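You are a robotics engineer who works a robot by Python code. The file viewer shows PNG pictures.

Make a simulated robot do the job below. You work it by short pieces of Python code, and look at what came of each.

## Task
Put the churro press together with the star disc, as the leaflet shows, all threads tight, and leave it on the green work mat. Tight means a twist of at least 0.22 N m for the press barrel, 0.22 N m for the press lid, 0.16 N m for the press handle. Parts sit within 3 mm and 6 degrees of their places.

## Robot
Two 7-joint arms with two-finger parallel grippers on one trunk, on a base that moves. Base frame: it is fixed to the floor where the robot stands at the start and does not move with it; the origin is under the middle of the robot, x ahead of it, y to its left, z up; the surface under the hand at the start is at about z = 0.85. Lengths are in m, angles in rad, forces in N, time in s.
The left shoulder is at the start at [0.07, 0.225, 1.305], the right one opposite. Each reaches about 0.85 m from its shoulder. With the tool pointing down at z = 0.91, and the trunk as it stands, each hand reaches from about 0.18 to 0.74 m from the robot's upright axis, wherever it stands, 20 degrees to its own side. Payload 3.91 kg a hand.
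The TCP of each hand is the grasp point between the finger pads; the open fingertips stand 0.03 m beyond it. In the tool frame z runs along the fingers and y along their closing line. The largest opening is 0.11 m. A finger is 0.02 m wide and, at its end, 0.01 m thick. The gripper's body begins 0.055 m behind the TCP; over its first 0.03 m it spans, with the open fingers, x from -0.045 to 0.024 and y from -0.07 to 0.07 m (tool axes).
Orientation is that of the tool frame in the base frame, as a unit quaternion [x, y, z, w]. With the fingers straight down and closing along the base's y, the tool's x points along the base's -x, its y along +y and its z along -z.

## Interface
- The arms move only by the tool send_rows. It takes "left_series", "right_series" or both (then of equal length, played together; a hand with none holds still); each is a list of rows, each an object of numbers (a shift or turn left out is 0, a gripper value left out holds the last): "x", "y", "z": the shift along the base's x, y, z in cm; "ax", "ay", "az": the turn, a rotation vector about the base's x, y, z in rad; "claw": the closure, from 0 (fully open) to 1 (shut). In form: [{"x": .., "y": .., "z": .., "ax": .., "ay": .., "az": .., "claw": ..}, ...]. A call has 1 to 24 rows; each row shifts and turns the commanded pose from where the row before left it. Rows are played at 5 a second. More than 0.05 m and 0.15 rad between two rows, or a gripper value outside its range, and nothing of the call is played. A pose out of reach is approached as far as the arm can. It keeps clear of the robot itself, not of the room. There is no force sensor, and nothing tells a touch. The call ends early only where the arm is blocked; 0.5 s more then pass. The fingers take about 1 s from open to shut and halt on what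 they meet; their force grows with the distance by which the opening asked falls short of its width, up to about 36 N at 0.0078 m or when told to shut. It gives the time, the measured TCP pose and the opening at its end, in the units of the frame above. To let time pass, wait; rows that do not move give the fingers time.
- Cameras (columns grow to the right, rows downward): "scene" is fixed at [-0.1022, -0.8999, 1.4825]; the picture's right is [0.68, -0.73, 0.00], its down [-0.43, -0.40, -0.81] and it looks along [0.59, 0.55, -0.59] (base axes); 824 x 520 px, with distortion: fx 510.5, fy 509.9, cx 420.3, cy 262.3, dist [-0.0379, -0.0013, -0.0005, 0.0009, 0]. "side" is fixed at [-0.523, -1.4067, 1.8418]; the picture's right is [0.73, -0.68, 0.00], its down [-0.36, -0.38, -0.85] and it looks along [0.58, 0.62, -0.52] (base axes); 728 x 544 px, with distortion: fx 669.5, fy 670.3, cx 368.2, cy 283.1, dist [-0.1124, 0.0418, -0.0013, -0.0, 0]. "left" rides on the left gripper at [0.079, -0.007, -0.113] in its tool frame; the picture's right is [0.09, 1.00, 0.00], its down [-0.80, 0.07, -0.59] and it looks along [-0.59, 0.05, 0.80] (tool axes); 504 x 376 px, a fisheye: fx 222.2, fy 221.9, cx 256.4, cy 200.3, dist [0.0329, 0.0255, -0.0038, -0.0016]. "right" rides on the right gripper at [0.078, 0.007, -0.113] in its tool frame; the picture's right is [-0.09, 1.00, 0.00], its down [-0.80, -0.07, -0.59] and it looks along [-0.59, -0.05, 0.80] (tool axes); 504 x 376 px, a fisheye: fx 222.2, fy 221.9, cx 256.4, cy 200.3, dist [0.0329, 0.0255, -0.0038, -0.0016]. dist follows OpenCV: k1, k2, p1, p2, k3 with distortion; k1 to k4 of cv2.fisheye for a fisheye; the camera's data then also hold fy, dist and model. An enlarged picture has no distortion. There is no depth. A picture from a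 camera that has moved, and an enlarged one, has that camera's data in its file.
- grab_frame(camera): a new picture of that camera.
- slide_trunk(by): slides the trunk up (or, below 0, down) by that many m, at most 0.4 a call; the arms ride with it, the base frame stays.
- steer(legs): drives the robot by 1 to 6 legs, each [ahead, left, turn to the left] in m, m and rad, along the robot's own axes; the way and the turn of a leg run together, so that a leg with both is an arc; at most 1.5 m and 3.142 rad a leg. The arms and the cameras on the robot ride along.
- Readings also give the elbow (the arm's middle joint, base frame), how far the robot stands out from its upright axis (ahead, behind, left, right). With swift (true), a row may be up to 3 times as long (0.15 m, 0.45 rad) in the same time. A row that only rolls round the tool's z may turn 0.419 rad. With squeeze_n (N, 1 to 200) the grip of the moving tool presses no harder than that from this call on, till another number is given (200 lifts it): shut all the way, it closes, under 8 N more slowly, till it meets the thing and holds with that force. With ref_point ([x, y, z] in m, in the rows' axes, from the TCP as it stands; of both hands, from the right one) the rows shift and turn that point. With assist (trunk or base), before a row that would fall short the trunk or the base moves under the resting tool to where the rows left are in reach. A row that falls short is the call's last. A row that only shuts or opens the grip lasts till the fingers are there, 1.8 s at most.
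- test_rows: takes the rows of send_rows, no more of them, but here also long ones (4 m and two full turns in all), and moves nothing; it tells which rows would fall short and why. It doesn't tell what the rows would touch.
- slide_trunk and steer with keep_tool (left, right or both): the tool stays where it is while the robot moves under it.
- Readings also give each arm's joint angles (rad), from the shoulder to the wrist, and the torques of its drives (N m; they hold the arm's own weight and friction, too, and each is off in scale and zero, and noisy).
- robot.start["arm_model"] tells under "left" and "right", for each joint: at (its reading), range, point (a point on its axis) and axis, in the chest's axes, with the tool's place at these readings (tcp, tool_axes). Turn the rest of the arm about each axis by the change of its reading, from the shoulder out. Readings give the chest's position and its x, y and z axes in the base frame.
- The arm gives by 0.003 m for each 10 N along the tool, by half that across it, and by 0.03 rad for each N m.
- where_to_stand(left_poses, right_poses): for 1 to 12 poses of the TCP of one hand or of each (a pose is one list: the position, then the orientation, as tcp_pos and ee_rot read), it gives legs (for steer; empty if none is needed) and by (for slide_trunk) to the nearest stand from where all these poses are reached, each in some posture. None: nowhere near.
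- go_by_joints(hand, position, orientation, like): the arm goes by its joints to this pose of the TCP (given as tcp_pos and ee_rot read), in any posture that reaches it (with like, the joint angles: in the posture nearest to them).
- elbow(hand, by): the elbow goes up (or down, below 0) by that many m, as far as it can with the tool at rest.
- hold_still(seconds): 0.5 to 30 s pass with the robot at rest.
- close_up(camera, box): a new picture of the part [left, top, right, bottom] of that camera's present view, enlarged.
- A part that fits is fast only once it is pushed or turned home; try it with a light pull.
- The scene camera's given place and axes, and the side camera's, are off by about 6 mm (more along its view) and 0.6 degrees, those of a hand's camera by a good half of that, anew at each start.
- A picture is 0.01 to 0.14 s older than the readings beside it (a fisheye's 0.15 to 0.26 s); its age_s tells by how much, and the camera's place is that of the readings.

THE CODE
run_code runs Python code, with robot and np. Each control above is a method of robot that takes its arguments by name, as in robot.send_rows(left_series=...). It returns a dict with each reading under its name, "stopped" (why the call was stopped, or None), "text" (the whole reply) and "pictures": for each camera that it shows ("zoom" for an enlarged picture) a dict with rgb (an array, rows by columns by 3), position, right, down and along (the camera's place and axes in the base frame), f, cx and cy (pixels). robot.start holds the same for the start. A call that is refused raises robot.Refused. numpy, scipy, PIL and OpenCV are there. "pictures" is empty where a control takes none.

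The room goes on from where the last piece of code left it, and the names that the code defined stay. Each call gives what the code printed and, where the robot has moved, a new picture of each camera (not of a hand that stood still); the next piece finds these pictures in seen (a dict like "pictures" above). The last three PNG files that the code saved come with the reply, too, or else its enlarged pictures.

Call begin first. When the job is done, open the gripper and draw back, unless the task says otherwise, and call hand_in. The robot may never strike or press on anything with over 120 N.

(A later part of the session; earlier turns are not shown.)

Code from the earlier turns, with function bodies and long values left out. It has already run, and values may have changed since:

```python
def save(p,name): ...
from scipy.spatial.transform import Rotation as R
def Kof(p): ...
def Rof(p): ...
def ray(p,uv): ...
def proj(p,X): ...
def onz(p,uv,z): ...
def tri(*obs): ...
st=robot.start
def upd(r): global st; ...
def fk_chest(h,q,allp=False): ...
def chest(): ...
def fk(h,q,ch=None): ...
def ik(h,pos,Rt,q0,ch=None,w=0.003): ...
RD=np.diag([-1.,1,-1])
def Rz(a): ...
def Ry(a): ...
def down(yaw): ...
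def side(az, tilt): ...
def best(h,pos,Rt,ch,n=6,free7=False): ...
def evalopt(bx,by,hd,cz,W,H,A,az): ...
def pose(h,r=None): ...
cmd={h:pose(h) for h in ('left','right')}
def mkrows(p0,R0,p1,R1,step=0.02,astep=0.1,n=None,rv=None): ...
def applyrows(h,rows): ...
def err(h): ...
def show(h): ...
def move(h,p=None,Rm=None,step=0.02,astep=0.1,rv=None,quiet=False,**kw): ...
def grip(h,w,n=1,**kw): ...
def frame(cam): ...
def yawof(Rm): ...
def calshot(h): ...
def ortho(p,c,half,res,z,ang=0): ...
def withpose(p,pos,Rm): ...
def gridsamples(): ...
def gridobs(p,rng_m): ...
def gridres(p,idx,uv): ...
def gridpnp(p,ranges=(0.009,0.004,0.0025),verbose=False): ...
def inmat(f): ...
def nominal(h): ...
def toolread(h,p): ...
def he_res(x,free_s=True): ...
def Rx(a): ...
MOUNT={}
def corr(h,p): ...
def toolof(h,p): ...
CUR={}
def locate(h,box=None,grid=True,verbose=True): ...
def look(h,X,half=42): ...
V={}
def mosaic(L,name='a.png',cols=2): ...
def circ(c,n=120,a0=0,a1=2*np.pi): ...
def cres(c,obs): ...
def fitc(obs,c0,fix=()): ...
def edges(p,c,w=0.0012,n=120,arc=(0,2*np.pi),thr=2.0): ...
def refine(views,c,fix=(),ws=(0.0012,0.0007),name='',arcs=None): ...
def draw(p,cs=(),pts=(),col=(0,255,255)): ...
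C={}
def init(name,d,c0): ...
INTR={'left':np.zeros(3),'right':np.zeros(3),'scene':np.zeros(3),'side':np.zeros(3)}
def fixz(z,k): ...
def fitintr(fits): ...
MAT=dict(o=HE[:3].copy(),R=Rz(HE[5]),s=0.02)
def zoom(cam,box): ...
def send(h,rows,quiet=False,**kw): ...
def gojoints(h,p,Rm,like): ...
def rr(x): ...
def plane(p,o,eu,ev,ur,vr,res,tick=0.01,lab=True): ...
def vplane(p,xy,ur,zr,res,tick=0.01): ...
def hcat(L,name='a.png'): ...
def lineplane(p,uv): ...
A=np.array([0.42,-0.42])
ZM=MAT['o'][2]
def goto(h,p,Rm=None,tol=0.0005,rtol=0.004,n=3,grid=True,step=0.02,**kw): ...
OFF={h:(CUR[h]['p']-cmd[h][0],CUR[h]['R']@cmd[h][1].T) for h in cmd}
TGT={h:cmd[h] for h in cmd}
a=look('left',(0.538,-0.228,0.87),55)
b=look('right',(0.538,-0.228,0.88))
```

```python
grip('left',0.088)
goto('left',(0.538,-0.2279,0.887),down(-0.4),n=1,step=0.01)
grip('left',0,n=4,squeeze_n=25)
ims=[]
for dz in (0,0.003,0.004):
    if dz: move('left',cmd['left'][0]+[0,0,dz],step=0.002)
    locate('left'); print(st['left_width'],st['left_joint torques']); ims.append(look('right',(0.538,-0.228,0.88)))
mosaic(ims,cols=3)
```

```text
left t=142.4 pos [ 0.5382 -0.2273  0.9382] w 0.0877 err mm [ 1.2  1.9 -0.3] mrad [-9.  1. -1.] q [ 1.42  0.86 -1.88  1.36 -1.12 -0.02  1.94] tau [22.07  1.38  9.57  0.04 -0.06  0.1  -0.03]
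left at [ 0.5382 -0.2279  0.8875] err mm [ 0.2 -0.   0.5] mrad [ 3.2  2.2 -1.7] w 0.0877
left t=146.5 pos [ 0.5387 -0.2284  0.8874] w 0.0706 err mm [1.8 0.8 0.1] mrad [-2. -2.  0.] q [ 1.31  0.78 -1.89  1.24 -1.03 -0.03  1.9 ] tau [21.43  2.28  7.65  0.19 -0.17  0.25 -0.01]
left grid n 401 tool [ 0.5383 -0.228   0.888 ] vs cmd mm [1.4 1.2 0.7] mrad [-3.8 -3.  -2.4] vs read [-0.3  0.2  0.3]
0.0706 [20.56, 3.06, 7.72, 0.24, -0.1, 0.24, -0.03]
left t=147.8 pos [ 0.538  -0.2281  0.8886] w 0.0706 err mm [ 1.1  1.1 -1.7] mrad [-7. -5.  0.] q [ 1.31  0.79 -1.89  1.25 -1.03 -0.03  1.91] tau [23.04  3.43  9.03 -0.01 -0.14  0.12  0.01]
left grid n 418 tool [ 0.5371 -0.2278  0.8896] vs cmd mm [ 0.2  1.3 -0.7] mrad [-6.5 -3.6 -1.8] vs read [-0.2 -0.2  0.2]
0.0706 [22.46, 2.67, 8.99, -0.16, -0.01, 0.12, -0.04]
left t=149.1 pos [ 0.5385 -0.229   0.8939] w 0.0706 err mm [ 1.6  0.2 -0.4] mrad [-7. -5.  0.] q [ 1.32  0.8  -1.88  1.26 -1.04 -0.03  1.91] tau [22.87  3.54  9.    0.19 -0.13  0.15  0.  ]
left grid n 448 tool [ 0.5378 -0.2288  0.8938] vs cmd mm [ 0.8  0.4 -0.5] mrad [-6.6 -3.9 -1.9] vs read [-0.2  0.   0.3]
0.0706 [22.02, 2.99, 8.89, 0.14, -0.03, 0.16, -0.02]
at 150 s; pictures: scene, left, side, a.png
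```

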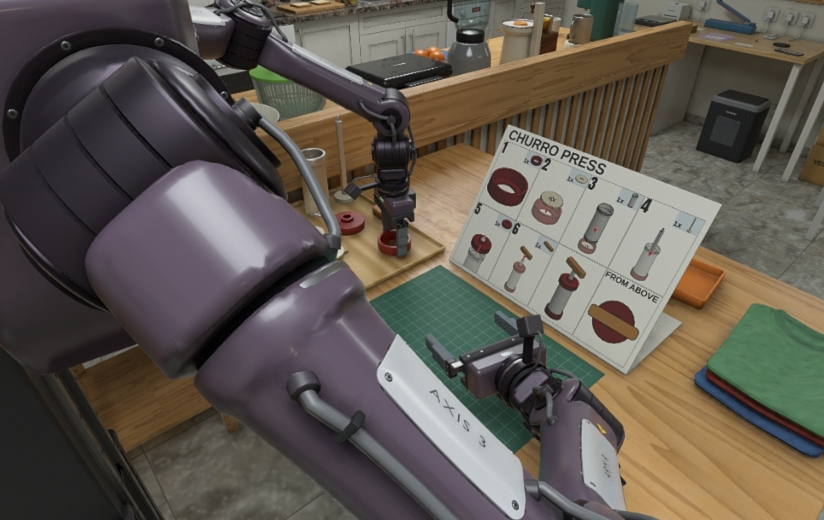

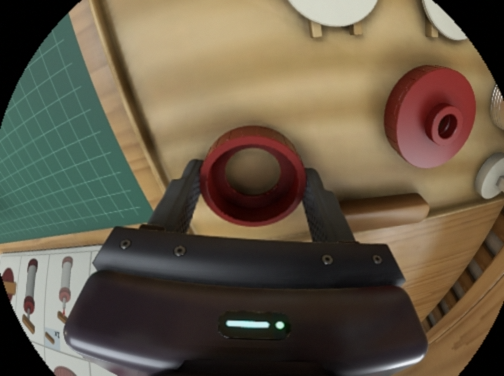

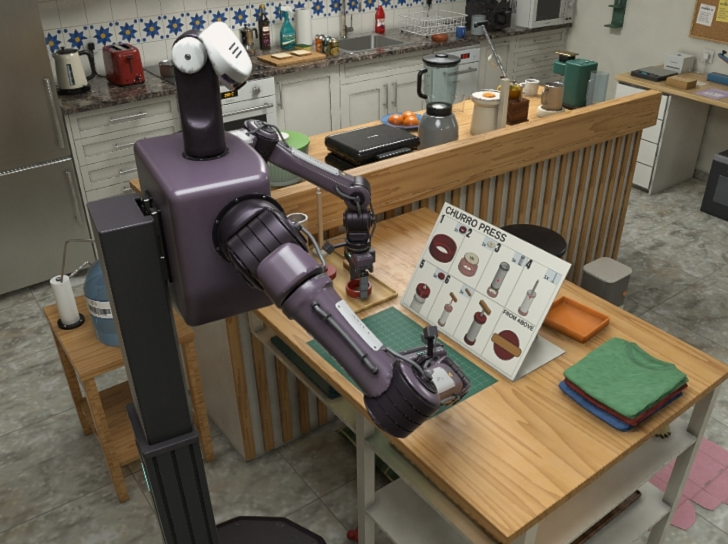

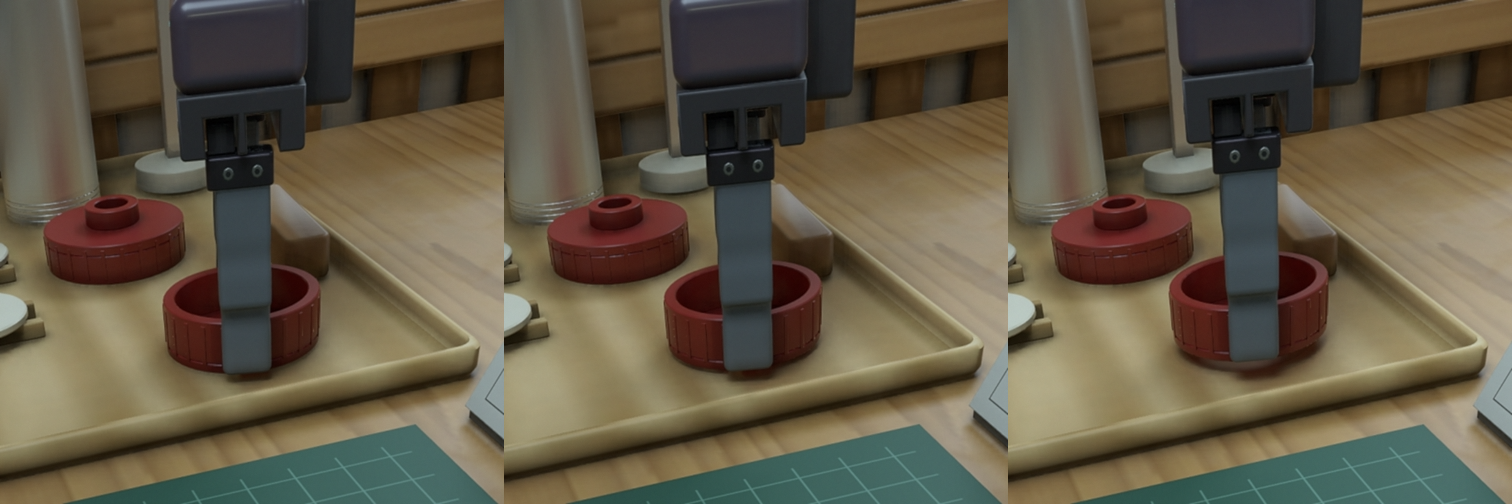

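```python
def intool(h,p):
    """same picture, with its camera in a frame fixed to the tool (x=-tool x, y=tool y, z=-tool z; origin TCP)"""
    t,Rc=MOUNT[h]; return withpose(p,RD@t,RD@Rc)
def held(h,box): return intool(h,zoom(h,box))
def ringheld():
    z=held('left',[190,115,320,245]); c=refine([z],np.array([0,0,-0.0118,0.0306]),ws=(0.002,0.001),fix=(3,),name='ring in tool'); return z,c
z1,c1=ringheld()
move('left',cmd['left'][0]+[0,0,0.015],step=0.005); z2,c2=ringheld()
upd(robot.hold_still(seconds=3)); show('left'); z3,c3=ringheld()
mosaic([draw(z1,[c1]),draw(z3,[c3])])
```

```text
ring in tool [-0.0012  0.0002 -0.0107  0.0306] D=61.20 [(120, 0.1)]
left t=150.6 pos [ 0.5374 -0.2287  0.9091] w 0.0706 err mm [ 0.5  0.5 -0.2] mrad [-7. -5.  0.] q [ 1.35  0.82 -1.87  1.3  -1.08 -0.04  1.92] tau [22.34  2.    9.44 -0.09 -0.11  0.2  -0.05]
ring in tool [-0.001   0.0002 -0.0108  0.0306] D=61.20 [(120, 0.15)]
left t=153.6 pos [ 0.5377 -0.2292  0.909 ] w 0.0706 err mm [ 0.8 -0.  -0.3] mrad [-7. -5.  0.] q [ 1.35  0.82 -1.87  1.3  -1.08 -0.04  1.92] tau [22.22  2.64  9.07 -0.14 -0.03  0.14 -0.03]
ring in tool [-0.001   0.0002 -0.0108  0.0306] D=61.20 [(120, 0.13)]
at 154 s; pictures: scene, left, side, a.png
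```

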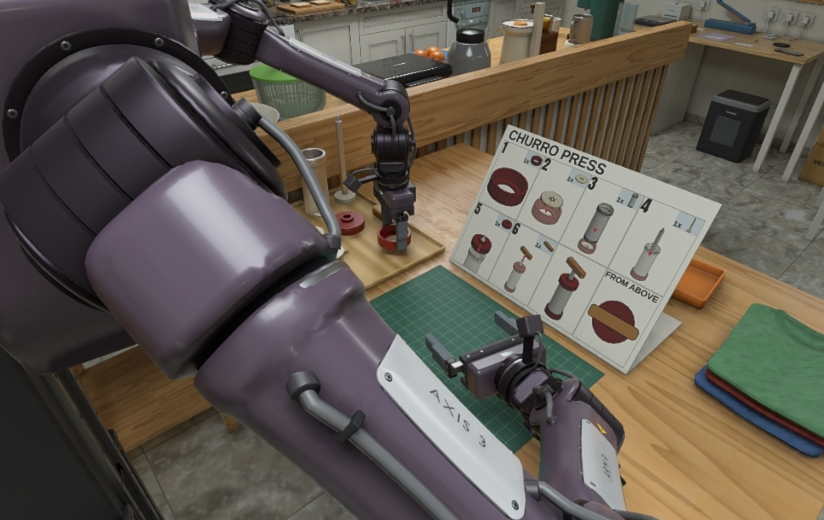

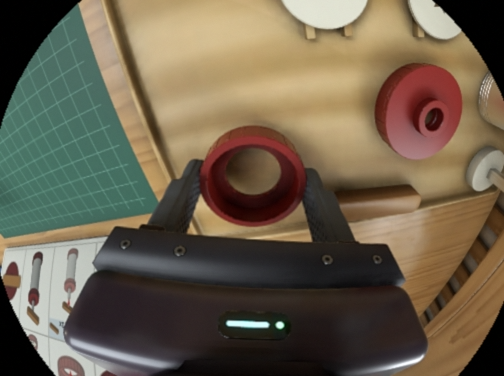

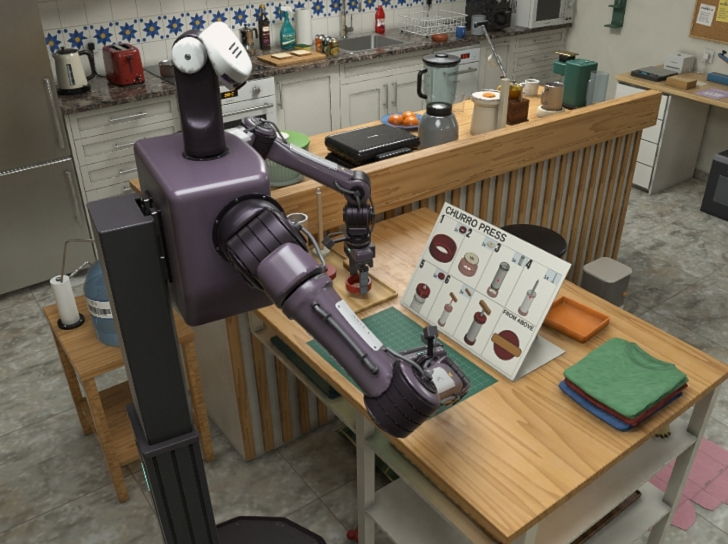

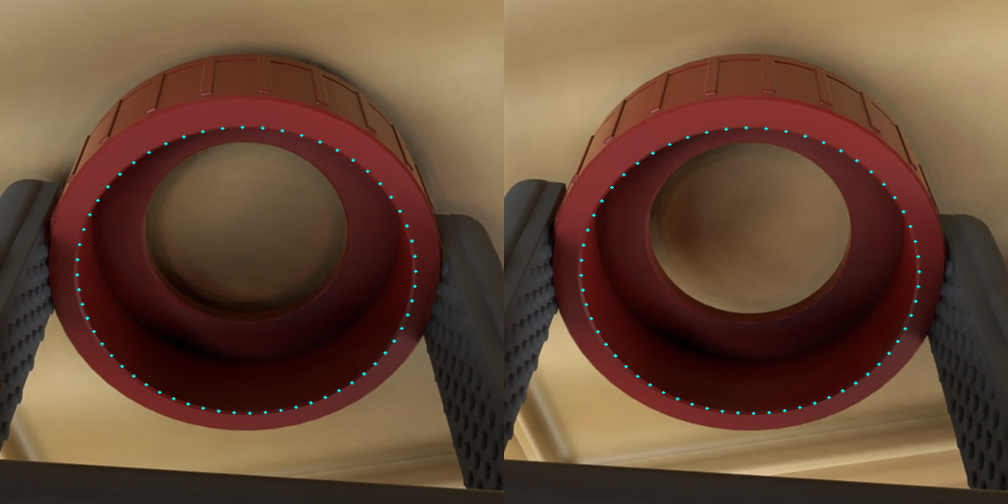

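```python
move('left',cmd['left'][0]+[0,0,0.025],step=0.008,quiet=True)
move('left',(A[0],A[1],0.934),down(-0.4),step=0.015)
goto('left',(A[0],A[1],0.889),down(-0.4),n=1,step=0.008)
locate('right'); b=look('right',(A[0],A[1],0.865)); z3,c3=ringheld()
hcat([b['rgb'],vplane(b,A,(-0.045,0.045),(0.82,0.91),0.00018,0.005)])
```

```text
left t=158.5 pos [ 0.4193 -0.4203  0.9349] w 0.0706 err mm [-0.7 -0.3  0.9] mrad [-10.   2.   1.] q [ 1.36  0.52 -1.82  1.62 -1.22 -0.2   2.51] tau [22.37 -1.16  9.97  1.63 -0.03  0.14 -0.01]
left at [ 0.4203 -0.4198  0.8905] err mm [0.3 0.2 1.5] mrad [ 2.5 -3.7  1.5] w 0.0706
right grid n 417 tool [ 0.3575 -0.5799  0.9492] vs cmd mm [-2.5  0.1 -0.8] mrad [4.1 3.8 0.9] vs read [ 0.3  0.2 -0.1]
ring in tool [-0.0012  0.0002 -0.0108  0.0306] D=61.20 [(120, 0.12)]
at 162 s; pictures: scene, left, side, a.png
```

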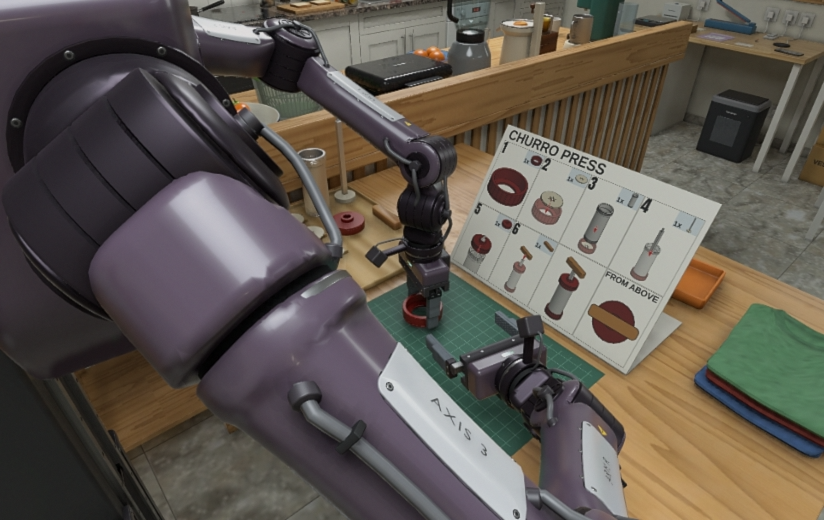

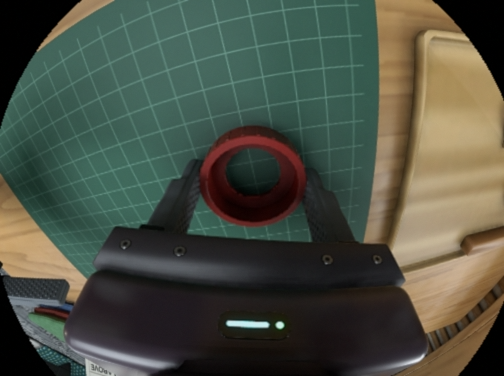

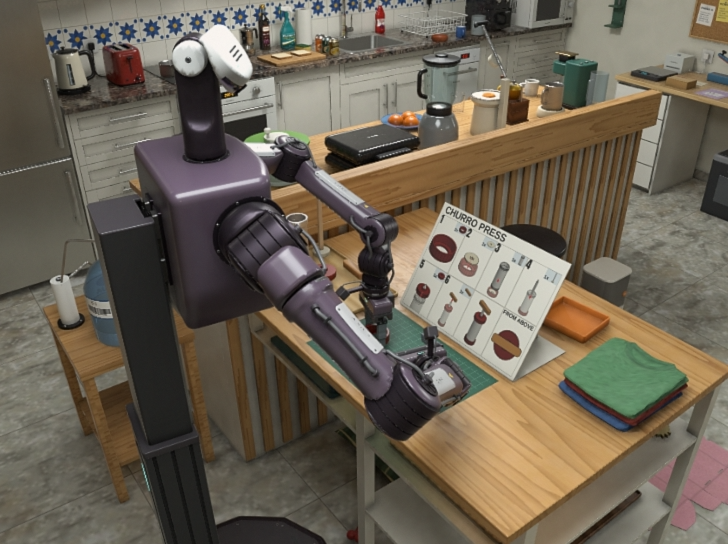

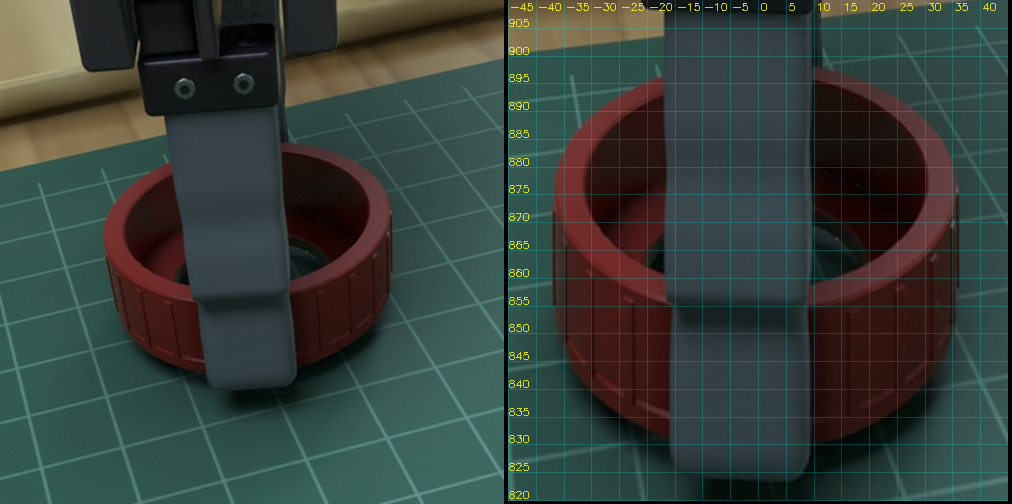

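```python
goto('left',(A[0],A[1],0.8843),n=1,step=0.003)
grip('left',0.088,n=2)
goto('left',(A[0],A[1],0.93),n=1,step=0.012)
locate('right'); b=look('right',(A[0],A[1],0.865)); a=look('left',(A[0],A[1],0.87),55)
c0=np.array([A[0]-0.001,A[1],0.873,0.0359])
C['ring_out']=refine([a,b],c0,ws=(0.002,0.001),name='out'); C['ring_in']=refine([a,b],np.r_[C['ring_out'][:3],0.0306],name='in')
C['ring_hole']=refine([a],np.r_[C['ring_out'][:2],0.855,0.0205],name='hole',ws=(0.002,0.001),fix=(0,1))
mosaic([draw(a,[C['ring_out'],C['ring_in'],C['ring_hole']]),draw(b,[C['ring_out'],C['ring_in'],np.r_[C['ring_out'][:2],ZM,0.0359]])])
```

```text
left at [ 0.4201 -0.4191  0.8847] err mm [0.1 0.9 0.4] mrad [-3.1  4.1  1.1] w 0.0706
left t=163.8 pos [ 0.42   -0.4188  0.8846] w 0.0874 err mm [1.6 2.7 2. ] mrad [-7.  5. -2.] q [ 1.28  0.47 -1.87  1.5  -1.11 -0.22  2.44] tau [21.47  0.8   9.5   1.85 -0.02  0.17 -0.06]
left at [ 0.4198 -0.4213  0.9288] err mm [-0.2 -1.3 -1.2] mrad [ 3.4 -1.6  1.5] w 0.0874
right grid n 426 tool [ 0.3575 -0.5798  0.9492] vs cmd mm [-2.5  0.2 -0.8] mrad [4.3 3.9 0.9] vs read [0.5 0.2 0. ]
out [ 0.4199 -0.4188  0.8723  0.036 ] D=71.92 [(119, 0.05), (93, 0.05)]
in [ 0.4199 -0.4188  0.8723  0.0306] D=61.10 [(118, 0.08), (93, 0.11)]
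hole [ 0.4199 -0.4188  0.8543  0.0204] D=40.83 [(119, 0.04)]
at 166 s; pictures: scene, left, side, a.png
```

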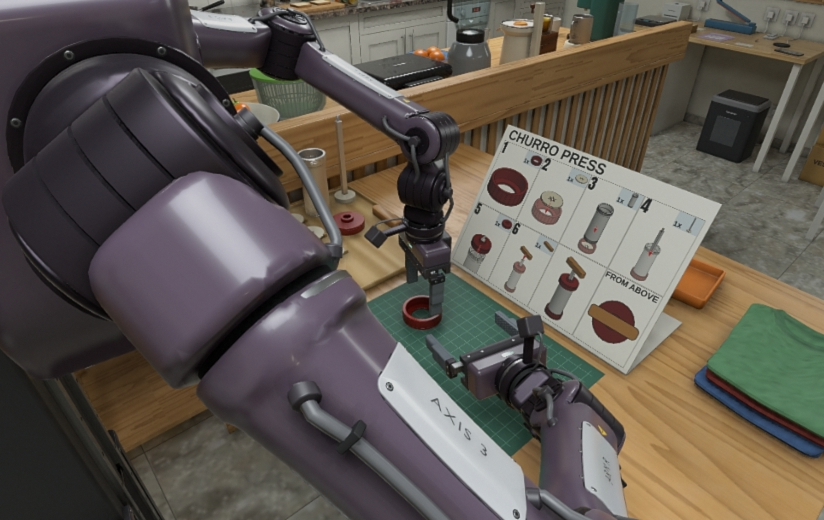

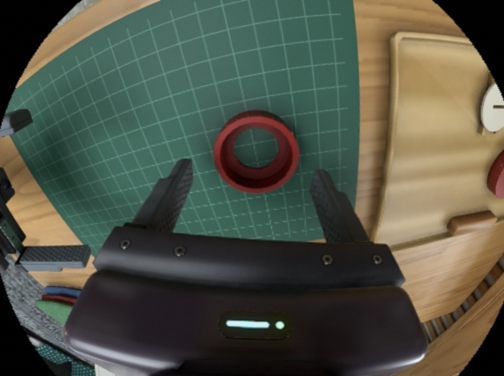

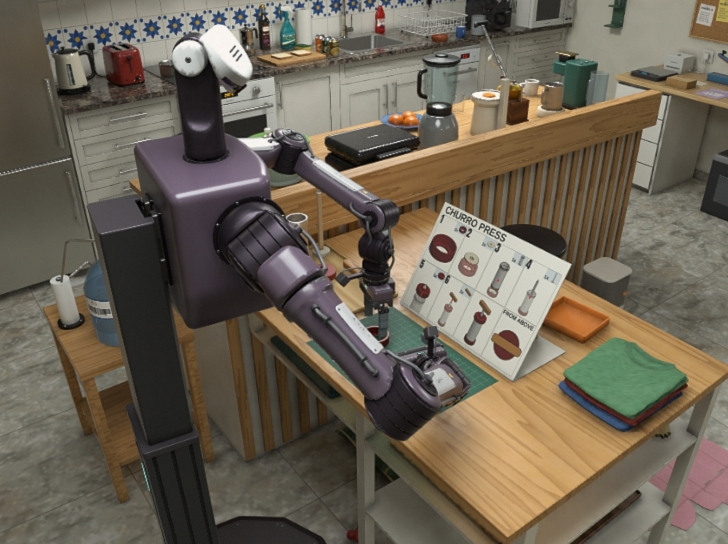

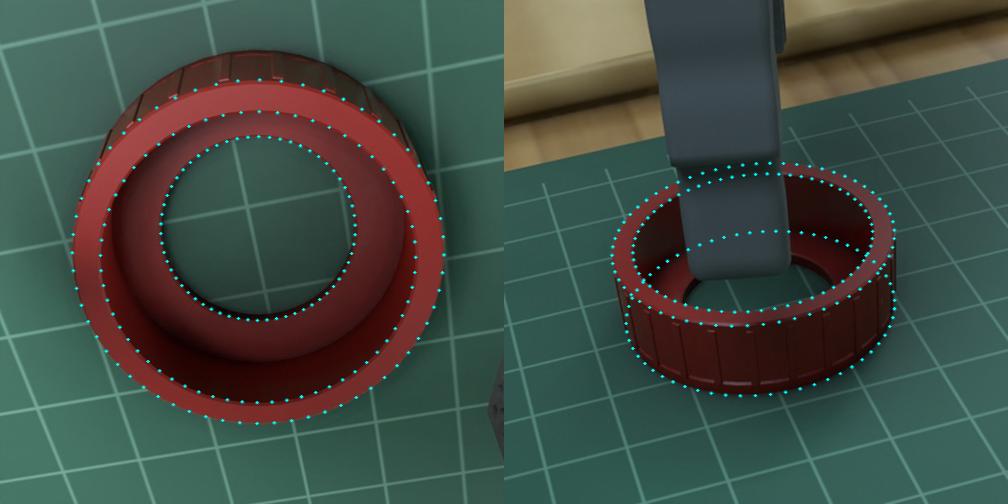

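```python
A=C['ring_out'][:2].copy()
move('left',(A[0],A[1],0.96),quiet=True)
move('left',(0.442,-0.075,0.96),down(-0.12),step=0.025,quiet=True)
grip('left',0.072)
goto('left',(0.442,-0.057,0.925),down(-0.12),n=1,step=0.012)
locate('right'); V['star4']=look('left',C['star'][:3],55); V['starR']=look('right',C['star'][:3])
c=refine([V['star4']],C['star'],ws=(0.002,0.001),fix=(2,),name='single')
c=refine([V['star4'],V['star2'],V['star1'],V['starR']],c,name='star')
hcat([draw(V['star4'],[c]),draw(V['starR'],[c]),vplane(V['starR'],c,(-0.04,0.04),(0.84,0.89),0.00015,0.005)])
```

```text
left t=172.5 pos [ 0.443  -0.0748  0.9593] w 0.072 err mm [ 1.   0.2 -0.7] mrad [-8. -2. -2.] q [ 1.45  1.43 -1.89  1.72 -1.13 -0.08  1.98] tau [12.78  3.17  9.68  0.8  -0.06  0.18 -0.03]
left at [ 0.4417 -0.0571  0.9252] err mm [-0.3 -0.1  0.2] mrad [-4.5 -3.5 -1.1] w 0.072
right grid n 429 tool [ 0.3578 -0.5784  0.9493] vs cmd mm [-2.2  1.6 -0.7] mrad [2.7 4.2 0.9] vs read [ 0.6 -0.1  0.6]
single [ 0.4439 -0.0587  0.8626  0.0302] D=60.42 [(120, 0.05)]
star [ 0.4437 -0.0586  0.8629  0.0302] D=60.32 [(120, 0.07), (47, 0.32), (44, 0.4), (23, 0.37)]
at 175 s; pictures: scene, left, side, a.png
```

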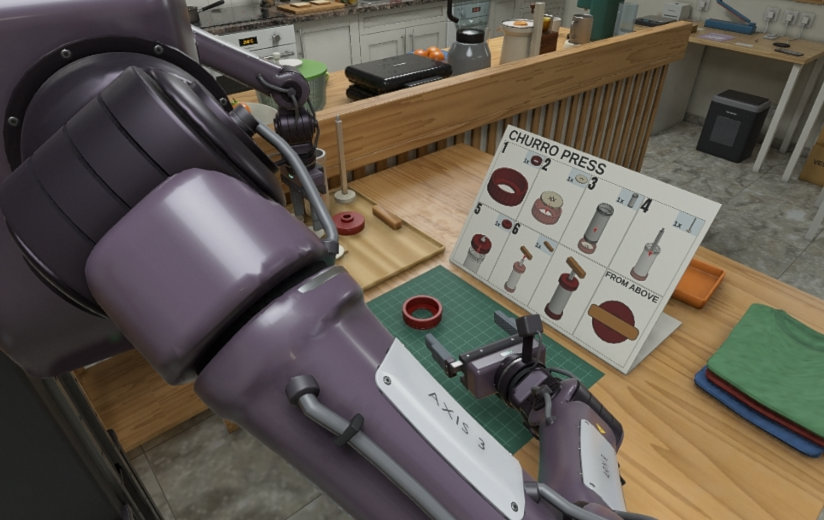

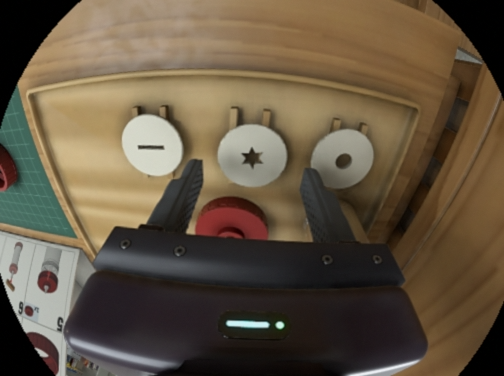

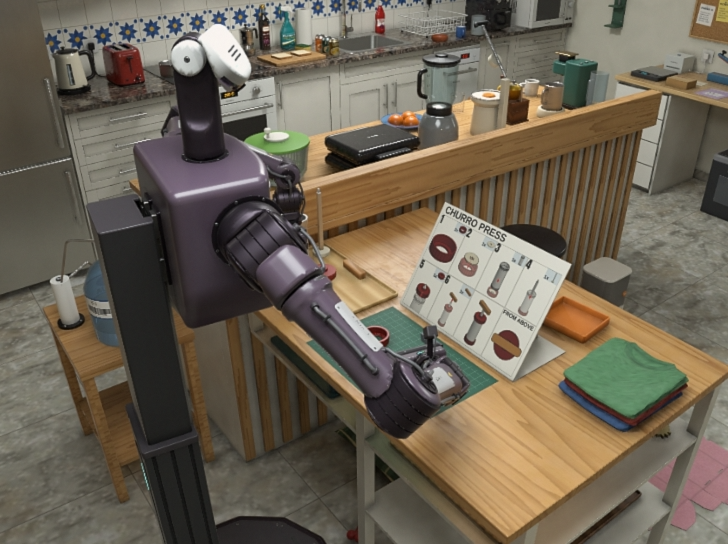

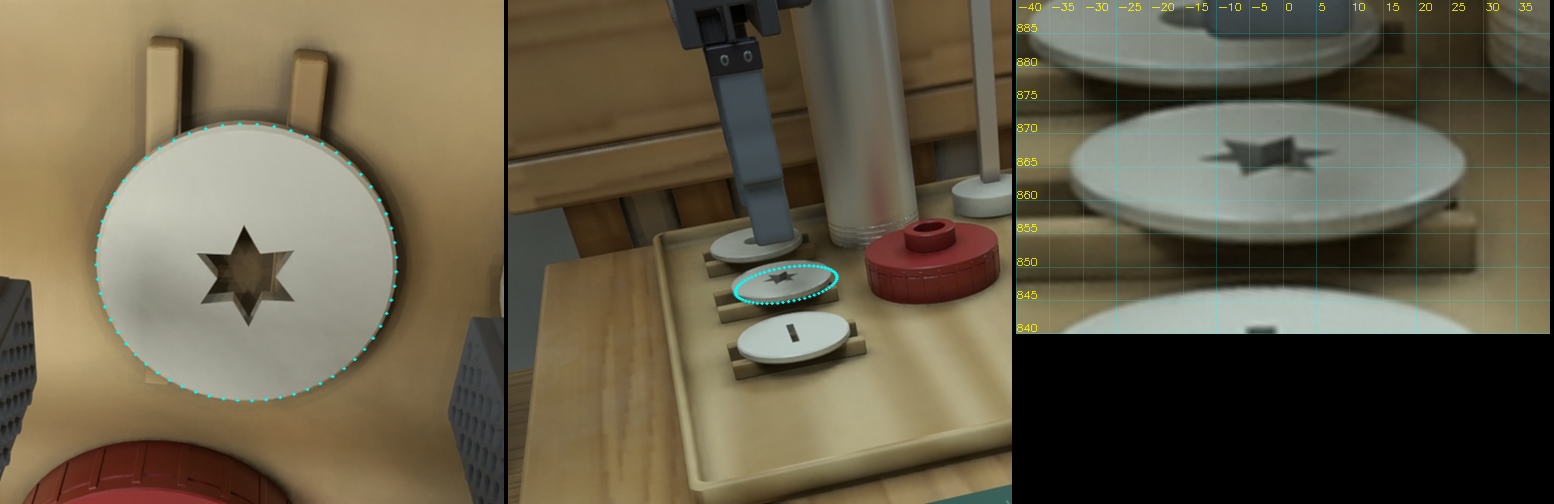

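```python
c=refine([V['star4']],np.array([0.4426,-0.0586,0.865,0.0297]),ws=(0.002,0.001),fix=(2,),name='single'); C['star']=c
goto('left',(c[0],c[1],0.8895),n=2,step=0.008,tol=0.0007)
a=look('left',c[:3],60); refine([a],c,ws=(0.002,0.001),fix=(2,),name='before grip'); b=look('right',c[:3])
mosaic([a,b])
```

```text
single [ 0.4428 -0.0586  0.865   0.0298] D=59.59 [(120, 0.05)]
left at [ 0.4419 -0.0565  0.8891] err mm [-0.8  2.  -0.4] mrad [-4.1 -2.3 -0.3] w 0.072
left at [ 0.4435 -0.0584  0.8886] err mm [ 0.7  0.2 -0.9] mrad [ 4.   2.9 -0.7] w 0.072
before grip [ 0.4423 -0.0576  0.865   0.0296] D=59.23 [(120, 0.05)]
at 178 s; pictures: scene, left, side, a.png
```

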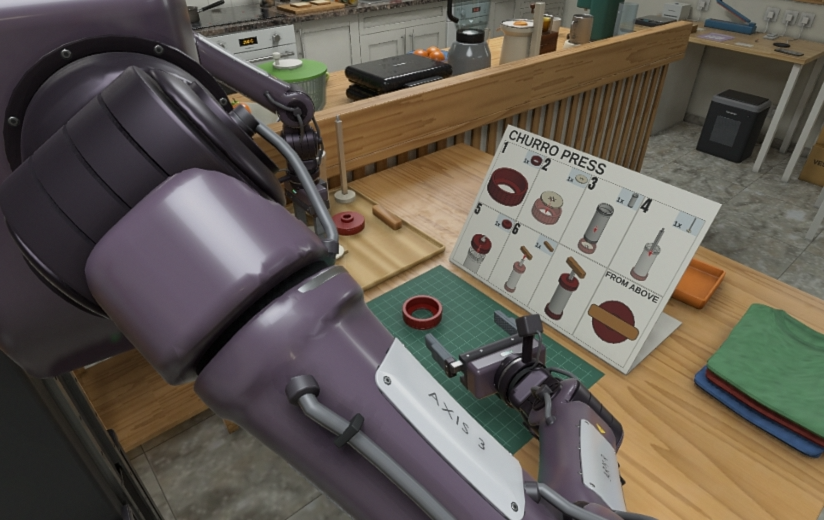

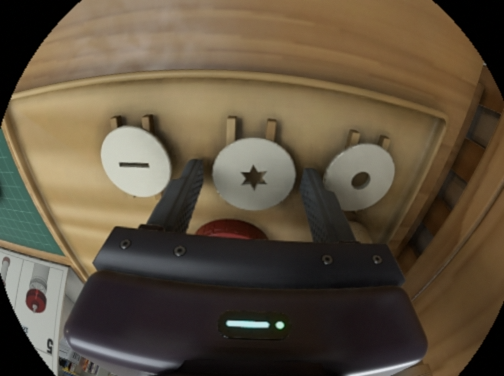

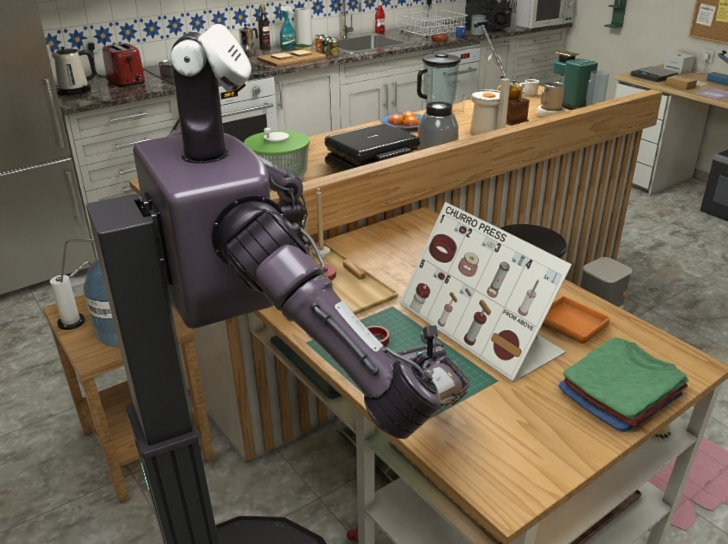

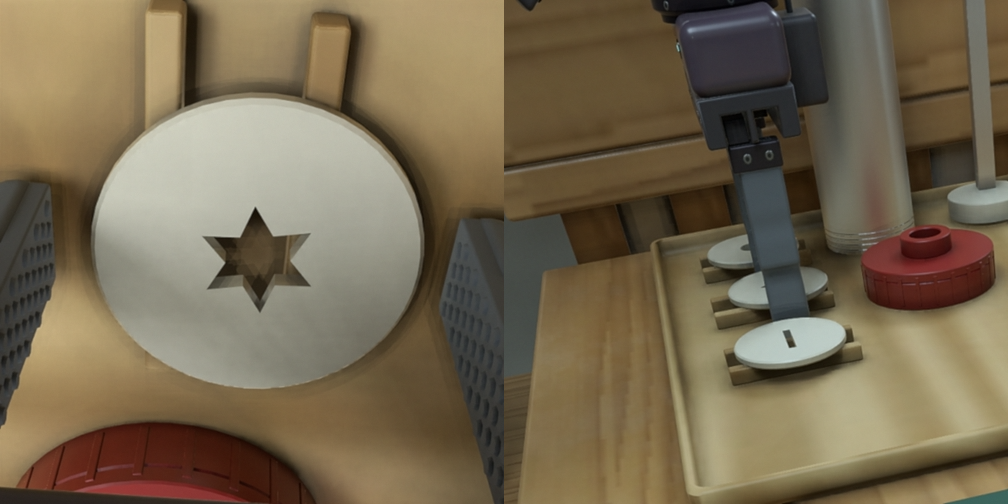

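```python
move('left',cmd['left'][0]+[-0.0006,0.0005,0.002])
locate('left')
grip('left',0,n=4,squeeze_n=25)
def discheld():
    z=held('left',[195,115,315,235]); c=refine([z],np.array([0,0,-0.025,0.0297]),ws=(0.003,0.001),fix=(3,),name='disc in tool'); return z,c
z1,c1=discheld()
move('left',cmd['left'][0]+[0,0,0.008],step=0.003); z2,c2=discheld(); b=look('right',(0.443,-0.058,0.875))
mosaic([draw(z1,[c1]),draw(z2,[c2]),b],cols=3)
```

```text
left t=178.2 pos [ 0.4423 -0.0591  0.8917] w 0.072 err mm [0.6 2.  0.8] mrad [-8. -1. -2.] q [ 1.29  1.33 -1.94  1.56 -0.93 -0.06  1.93] tau [14.02  5.82  9.    0.7  -0.08  0.13 -0.07]
left grid n 0 tool [ 0.4425 -0.0589  0.8922] vs cmd mm [0.8 2.1 1.3] mrad [-9.3 -0.4 -3.2] vs read [0. 0. 0.]
left t=180.4 pos [ 0.4448 -0.0596  0.8922] w 0.0575 err mm [3.1 1.5 1.3] mrad [-6. -1. -2.] q [ 1.29  1.33 -1.94  1.56 -0.94 -0.06  1.93] tau [13.85  5.28  8.56  0.48 -0.01  0.16 -0.06]
disc in tool [-0.0012 -0.0003 -0.0265  0.0297] D=59.40 [(118, 0.08)]
left t=181.3 pos [ 0.4429 -0.0595  0.8993] w 0.0575 err mm [1.2 1.6 0.4] mrad [-6. -1. -2.] q [ 1.3   1.34 -1.92  1.58 -0.96 -0.07  1.93] tau [14.06  5.29  8.76  0.41 -0.16  0.13 -0.02]
disc in tool [-0.0012 -0.0003 -0.0264  0.0297] D=59.40 [(116, 0.09)]
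at 181 s; pictures: scene, left, side, a.png
```

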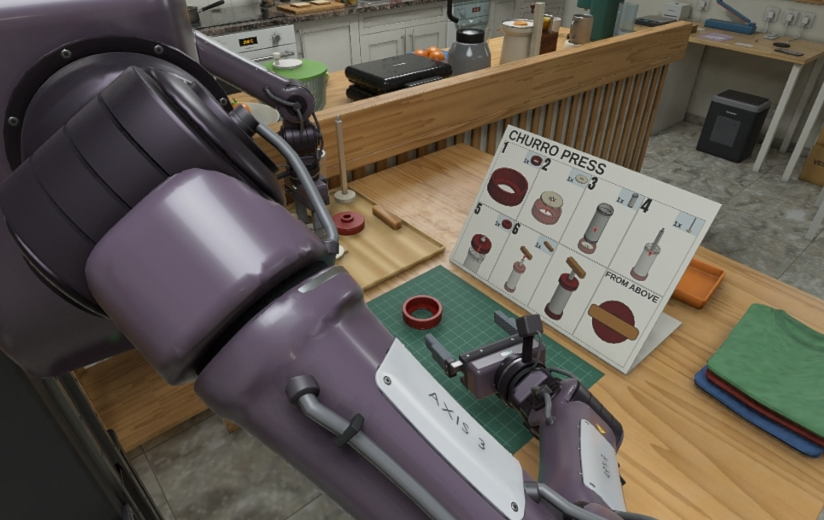

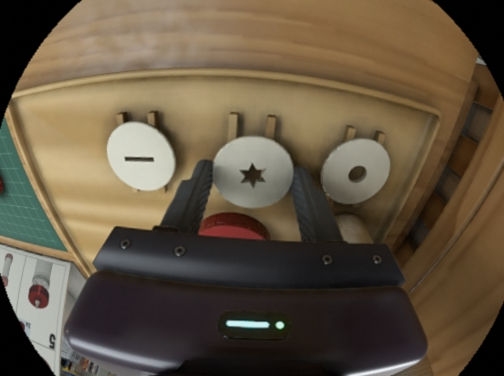

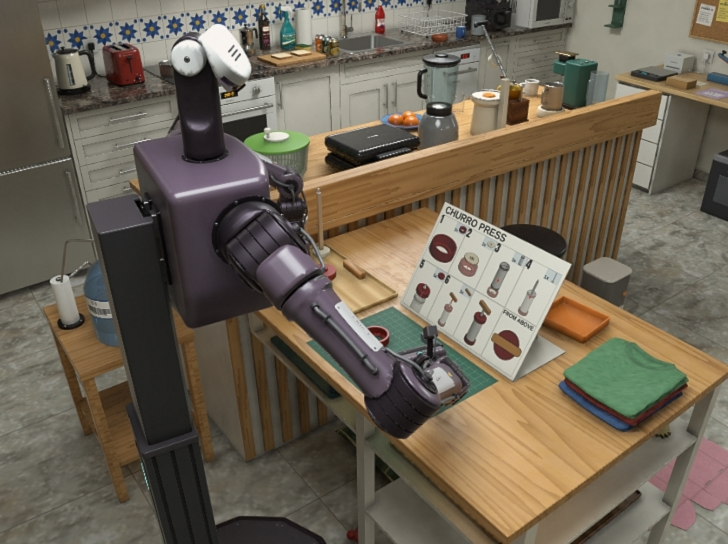

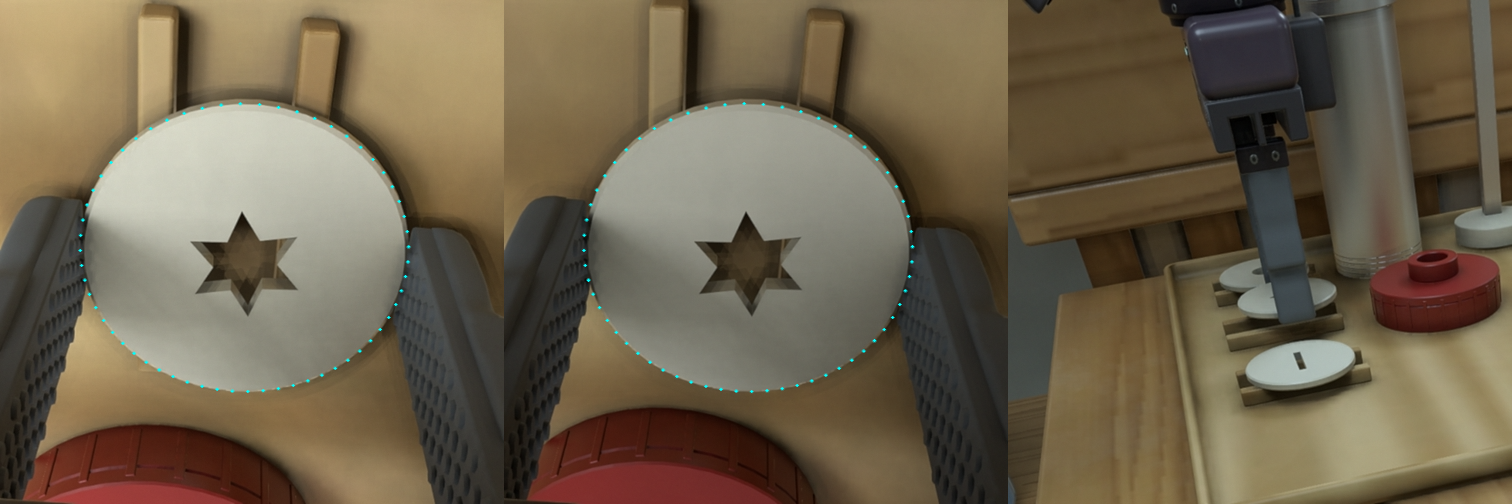

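```python
move('left',cmd['left'][0]+[0,0,0.035],step=0.008,quiet=True)
move('left',(A[0],A[1],0.935),down(-0.4),step=0.015)
goto('left',(A[0]+0.001,A[1],0.908),down(-0.4),n=2,step=0.008)
z2,c2=discheld()
locate('right'); b=look('right',(A[0],A[1],0.875)); a=look('left',(A[0],A[1],0.875),60)
def heldworld(c,h='left'):
    return np.r_[CUR[h]['p']+CUR[h]['R']@(RD@c[:3]),c[3]]
d=heldworld(c2); print('disc from left',d,'ring',C['ring_in'])
mosaic([draw(a,[d,C['ring_out']]),draw(b,[d,C['ring_out']])])
```

```text
left t=188.8 pos [ 0.421  -0.4182  0.9339] w 0.0575 err mm [ 1.1  0.6 -1.1] mrad [-5.  3.  1.] q [ 1.35  0.53 -1.81  1.61 -1.22 -0.2   2.5 ] tau [21.96  0.97  9.94  1.71 -0.12  0.07  0.  ]
left at [ 0.4206 -0.4199  0.9079] err mm [-0.4 -1.1 -0.1] mrad [ 1.5 -1.3  1.1] w 0.0575
left at [ 0.4207 -0.4199  0.908 ] err mm [-0.2 -1.1 -0. ] mrad [ 1.7 -1.3  1.2] w 0.0575
disc in tool [-0.0014 -0.0003 -0.0261  0.0297] D=59.40 [(116, 0.1)]
right grid n 415 tool [ 0.3575 -0.5798  0.9492] vs cmd mm [-2.5  0.2 -0.8] mrad [4.2 4.  1. ] vs read [0.1 0.3 0.1]
disc from left [ 0.4193 -0.4196  0.8818  0.0297] ring [ 0.4199 -0.4188  0.8723  0.0306]
at 192 s; pictures: scene, left, side, a.png
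```

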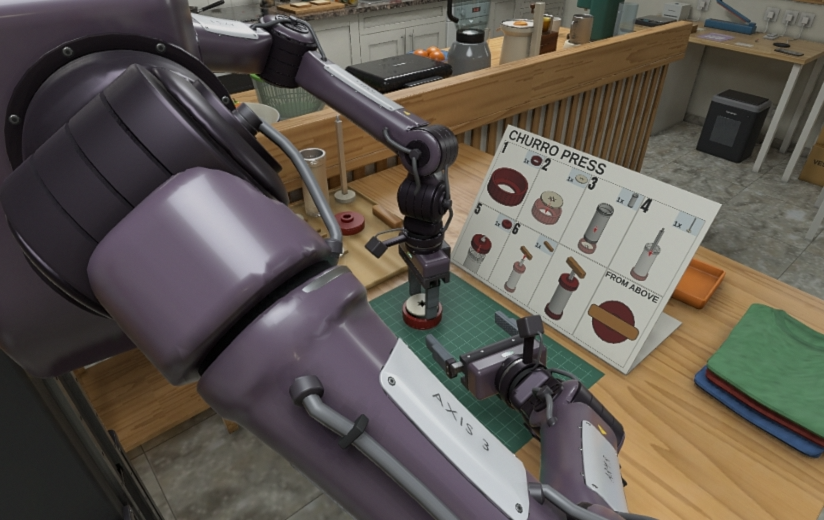

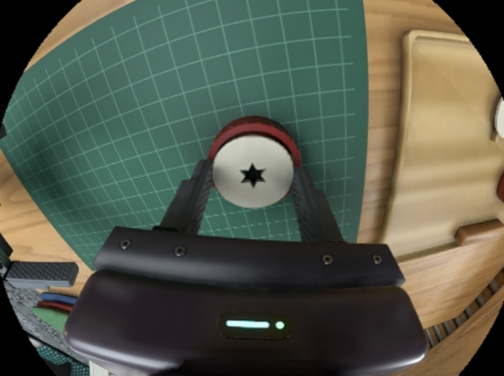

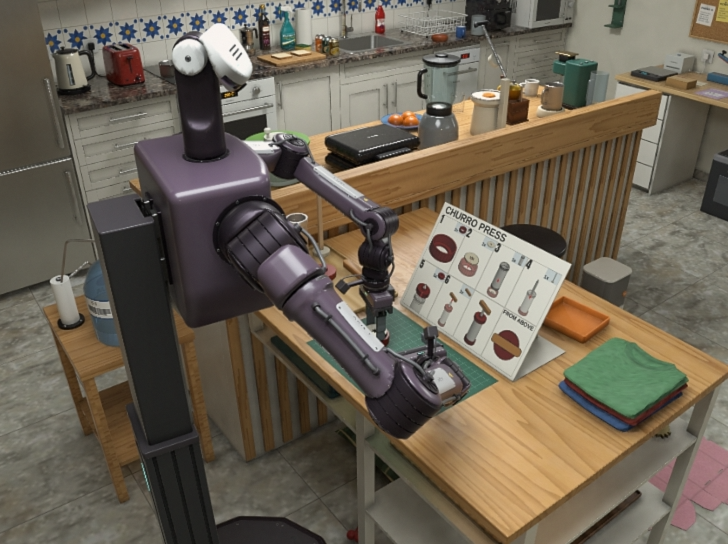

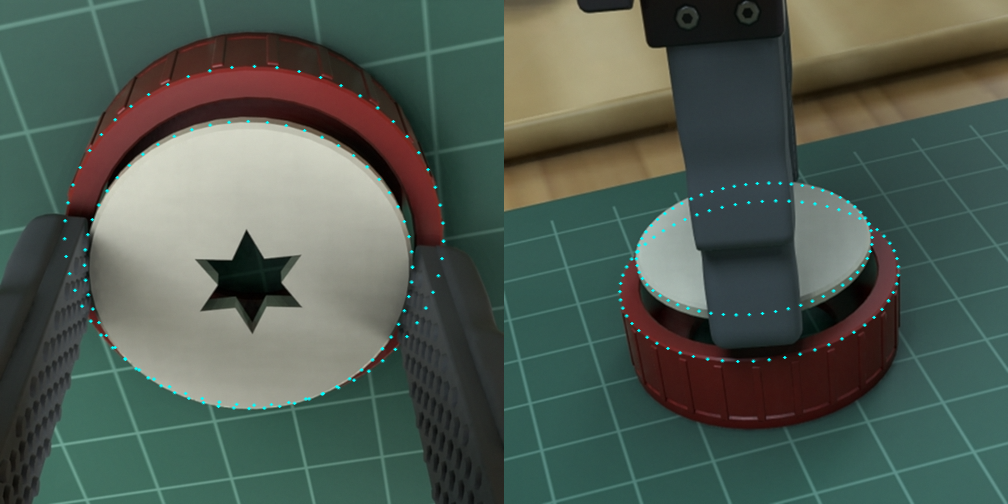

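```python
def approach(h,p,Rm=None,lift=0.006,tol=0.0003,ztol=0.0006,n=5,gain=0.9,step=0.004,pt=np.zeros(3)):
    """come down onto p (true place of tool-fixed point pt, given in the RD frame) from above, repeating with corrected command"""
    p=np.array(p,float); Rm=TGT[h][1] if Rm is None else Rm
    dp,dR=OFF[h]; cp=p-Rm@(RD@pt)-dp; cR=dR.T@Rm
    for i in range(n):
        if i: move(h,cp+[0,0,lift],cR,step=0.006,quiet=True)
        move(h,cp,cR,step=step,quiet=True); c=locate(h,verbose=False)
        e=c['p']+c['R']@(RD@pt)-p; er=R.from_matrix(c['R']@Rm.T).as_rotvec()
        OFF[h]=(c['p']-cmd[h][0],c['R']@cmd[h][1].T); TGT[h]=(p-Rm@(RD@pt),Rm)
        print(h,'tcp',c['p'],'err mm',np.round(e*1000,2),'mrad',np.round(er*1000,1),'w',st[h+'_width'])
        if np.hypot(e[0],e[1])<tol and abs(e[2])<ztol: break
        cp=cp-gain*e
    return e
approach('left',(A[0],A[1],0.9033-0.0262),pt=np.array([-0.0013,-0.0003,-0.0262]))
z2,c2=discheld()
locate('right'); b=look('right',(A[0],A[1],0.875)); a=look('left',(A[0],A[1],0.875),60)
d=heldworld(c2); print('disc from left',d,'ring',C['ring_in'])
mosaic([draw(a,[d,C['ring_out']]),draw(b,[d,C['ring_out']])])
```

```text
left tcp [ 0.4221 -0.4176  0.9039] err mm [0.74 1.35 0.6 ] mrad [-3.3  5.8  0.8] w 0.0575
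left tcp [ 0.4214 -0.4203  0.9032] err mm [ 0.06 -1.32 -0.12] mrad [-3.1  5.8  0.8] w 0.0575
left tcp [ 0.4207 -0.4168  0.9022] err mm [-0.62  2.17 -1.12] mrad [-3.7  5.3  0.9] w 0.0575
left tcp [ 0.4225 -0.4191  0.9042] err mm [ 1.12 -0.15  0.92] mrad [-3.7  5.5  0.8] w 0.0575
left tcp [ 0.4219 -0.4187  0.9035] err mm [0.57 0.21 0.18] mrad [-3.5  5.6  0.9] w 0.0575
disc in tool [-0.0014 -0.0004 -0.0261  0.0297] D=59.40 [(116, 0.09)]
right grid n 425 tool [ 0.3575 -0.5798  0.9492] vs cmd mm [-2.5  0.2 -0.8] mrad [4.3 4.  1. ] vs read [0.  0.4 0.1]
disc from left [ 0.4203 -0.4186  0.8774  0.0297] ring [ 0.4199 -0.4188  0.8723  0.0306]
at 202 s; pictures: scene, left, side, a.png
```

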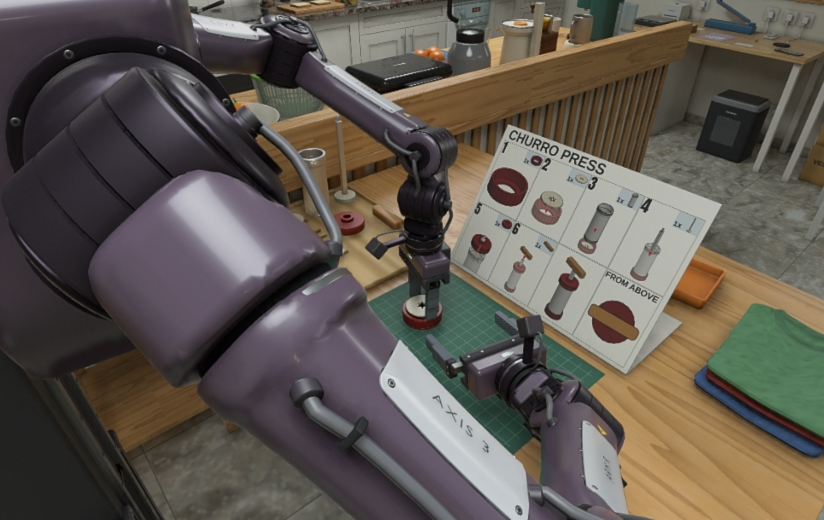

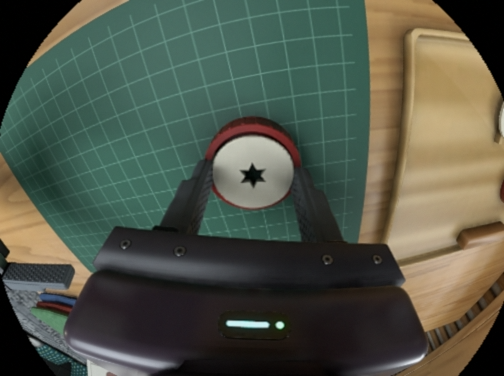

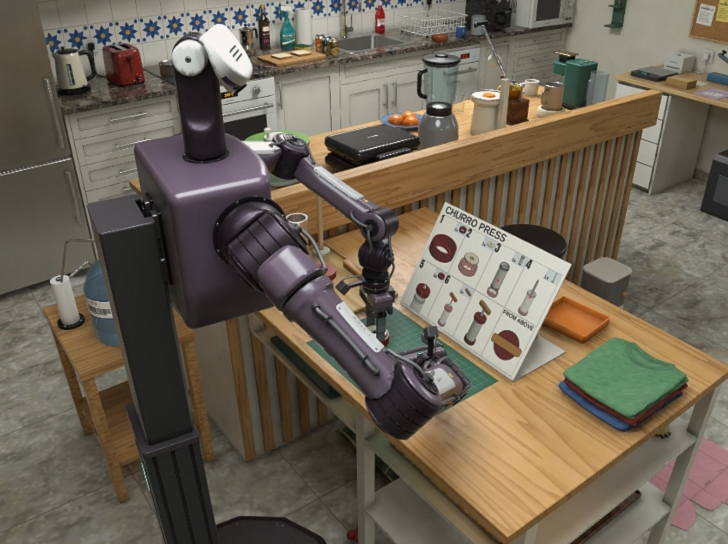

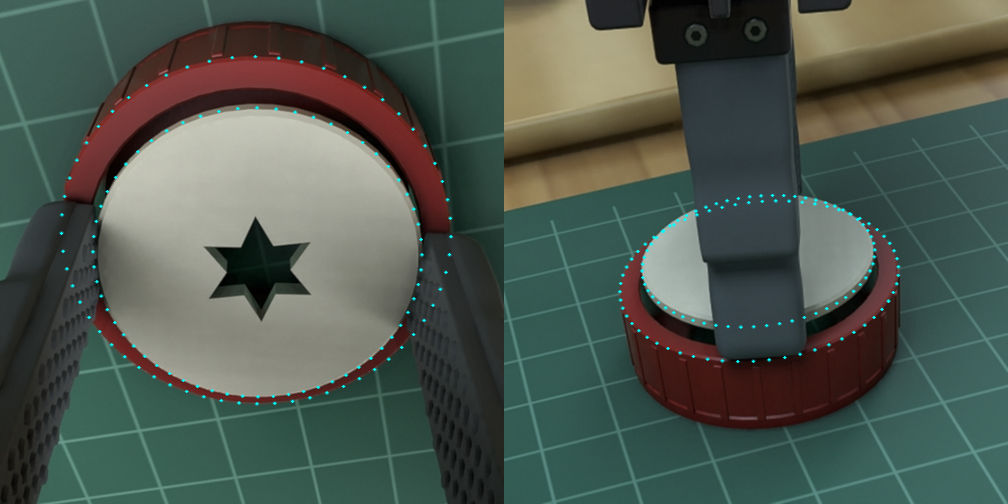

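```python
grip('left',0.068,n=3)
goto('left',(A[0],A[1],0.935),n=1,step=0.01)
locate('right'); b=look('right',(A[0],A[1],0.865)); a=look('left',(A[0],A[1],0.865),50)
C['ring_out']=refine([a,b],C['ring_out'],ws=(0.002,0.001),name='out')
mosaic([draw(a,[np.r_[C['ring_out'][:2],0.8575,0.0295]]),draw(b,[np.r_[C['ring_out'][:2],0.8575,0.0295]])])
```

```text
left t=202.7 pos [ 0.4212 -0.4187  0.9037] w 0.0676 err mm [1.7 3.2 0.2] mrad [-10.   4.   1.] q [ 1.31  0.49 -1.84  1.54 -1.16 -0.22  2.46] tau [21.65  0.14  9.78  1.91 -0.02  0.15 -0.05]
left at [ 0.4193 -0.4192  0.9347] err mm [-0.7 -0.4 -0.3] mrad [3.4 0.6 1. ] w 0.0676
right grid n 423 tool [ 0.3575 -0.5798  0.9492] vs cmd mm [-2.5  0.2 -0.8] mrad [4.2 3.9 0.9] vs read [0.1 0.3 0.1]
out [ 0.4199 -0.419   0.8723  0.0359] D=71.90 [(119, 0.05), (103, 0.05)]
at 205 s; pictures: scene, left, side, a.png
```

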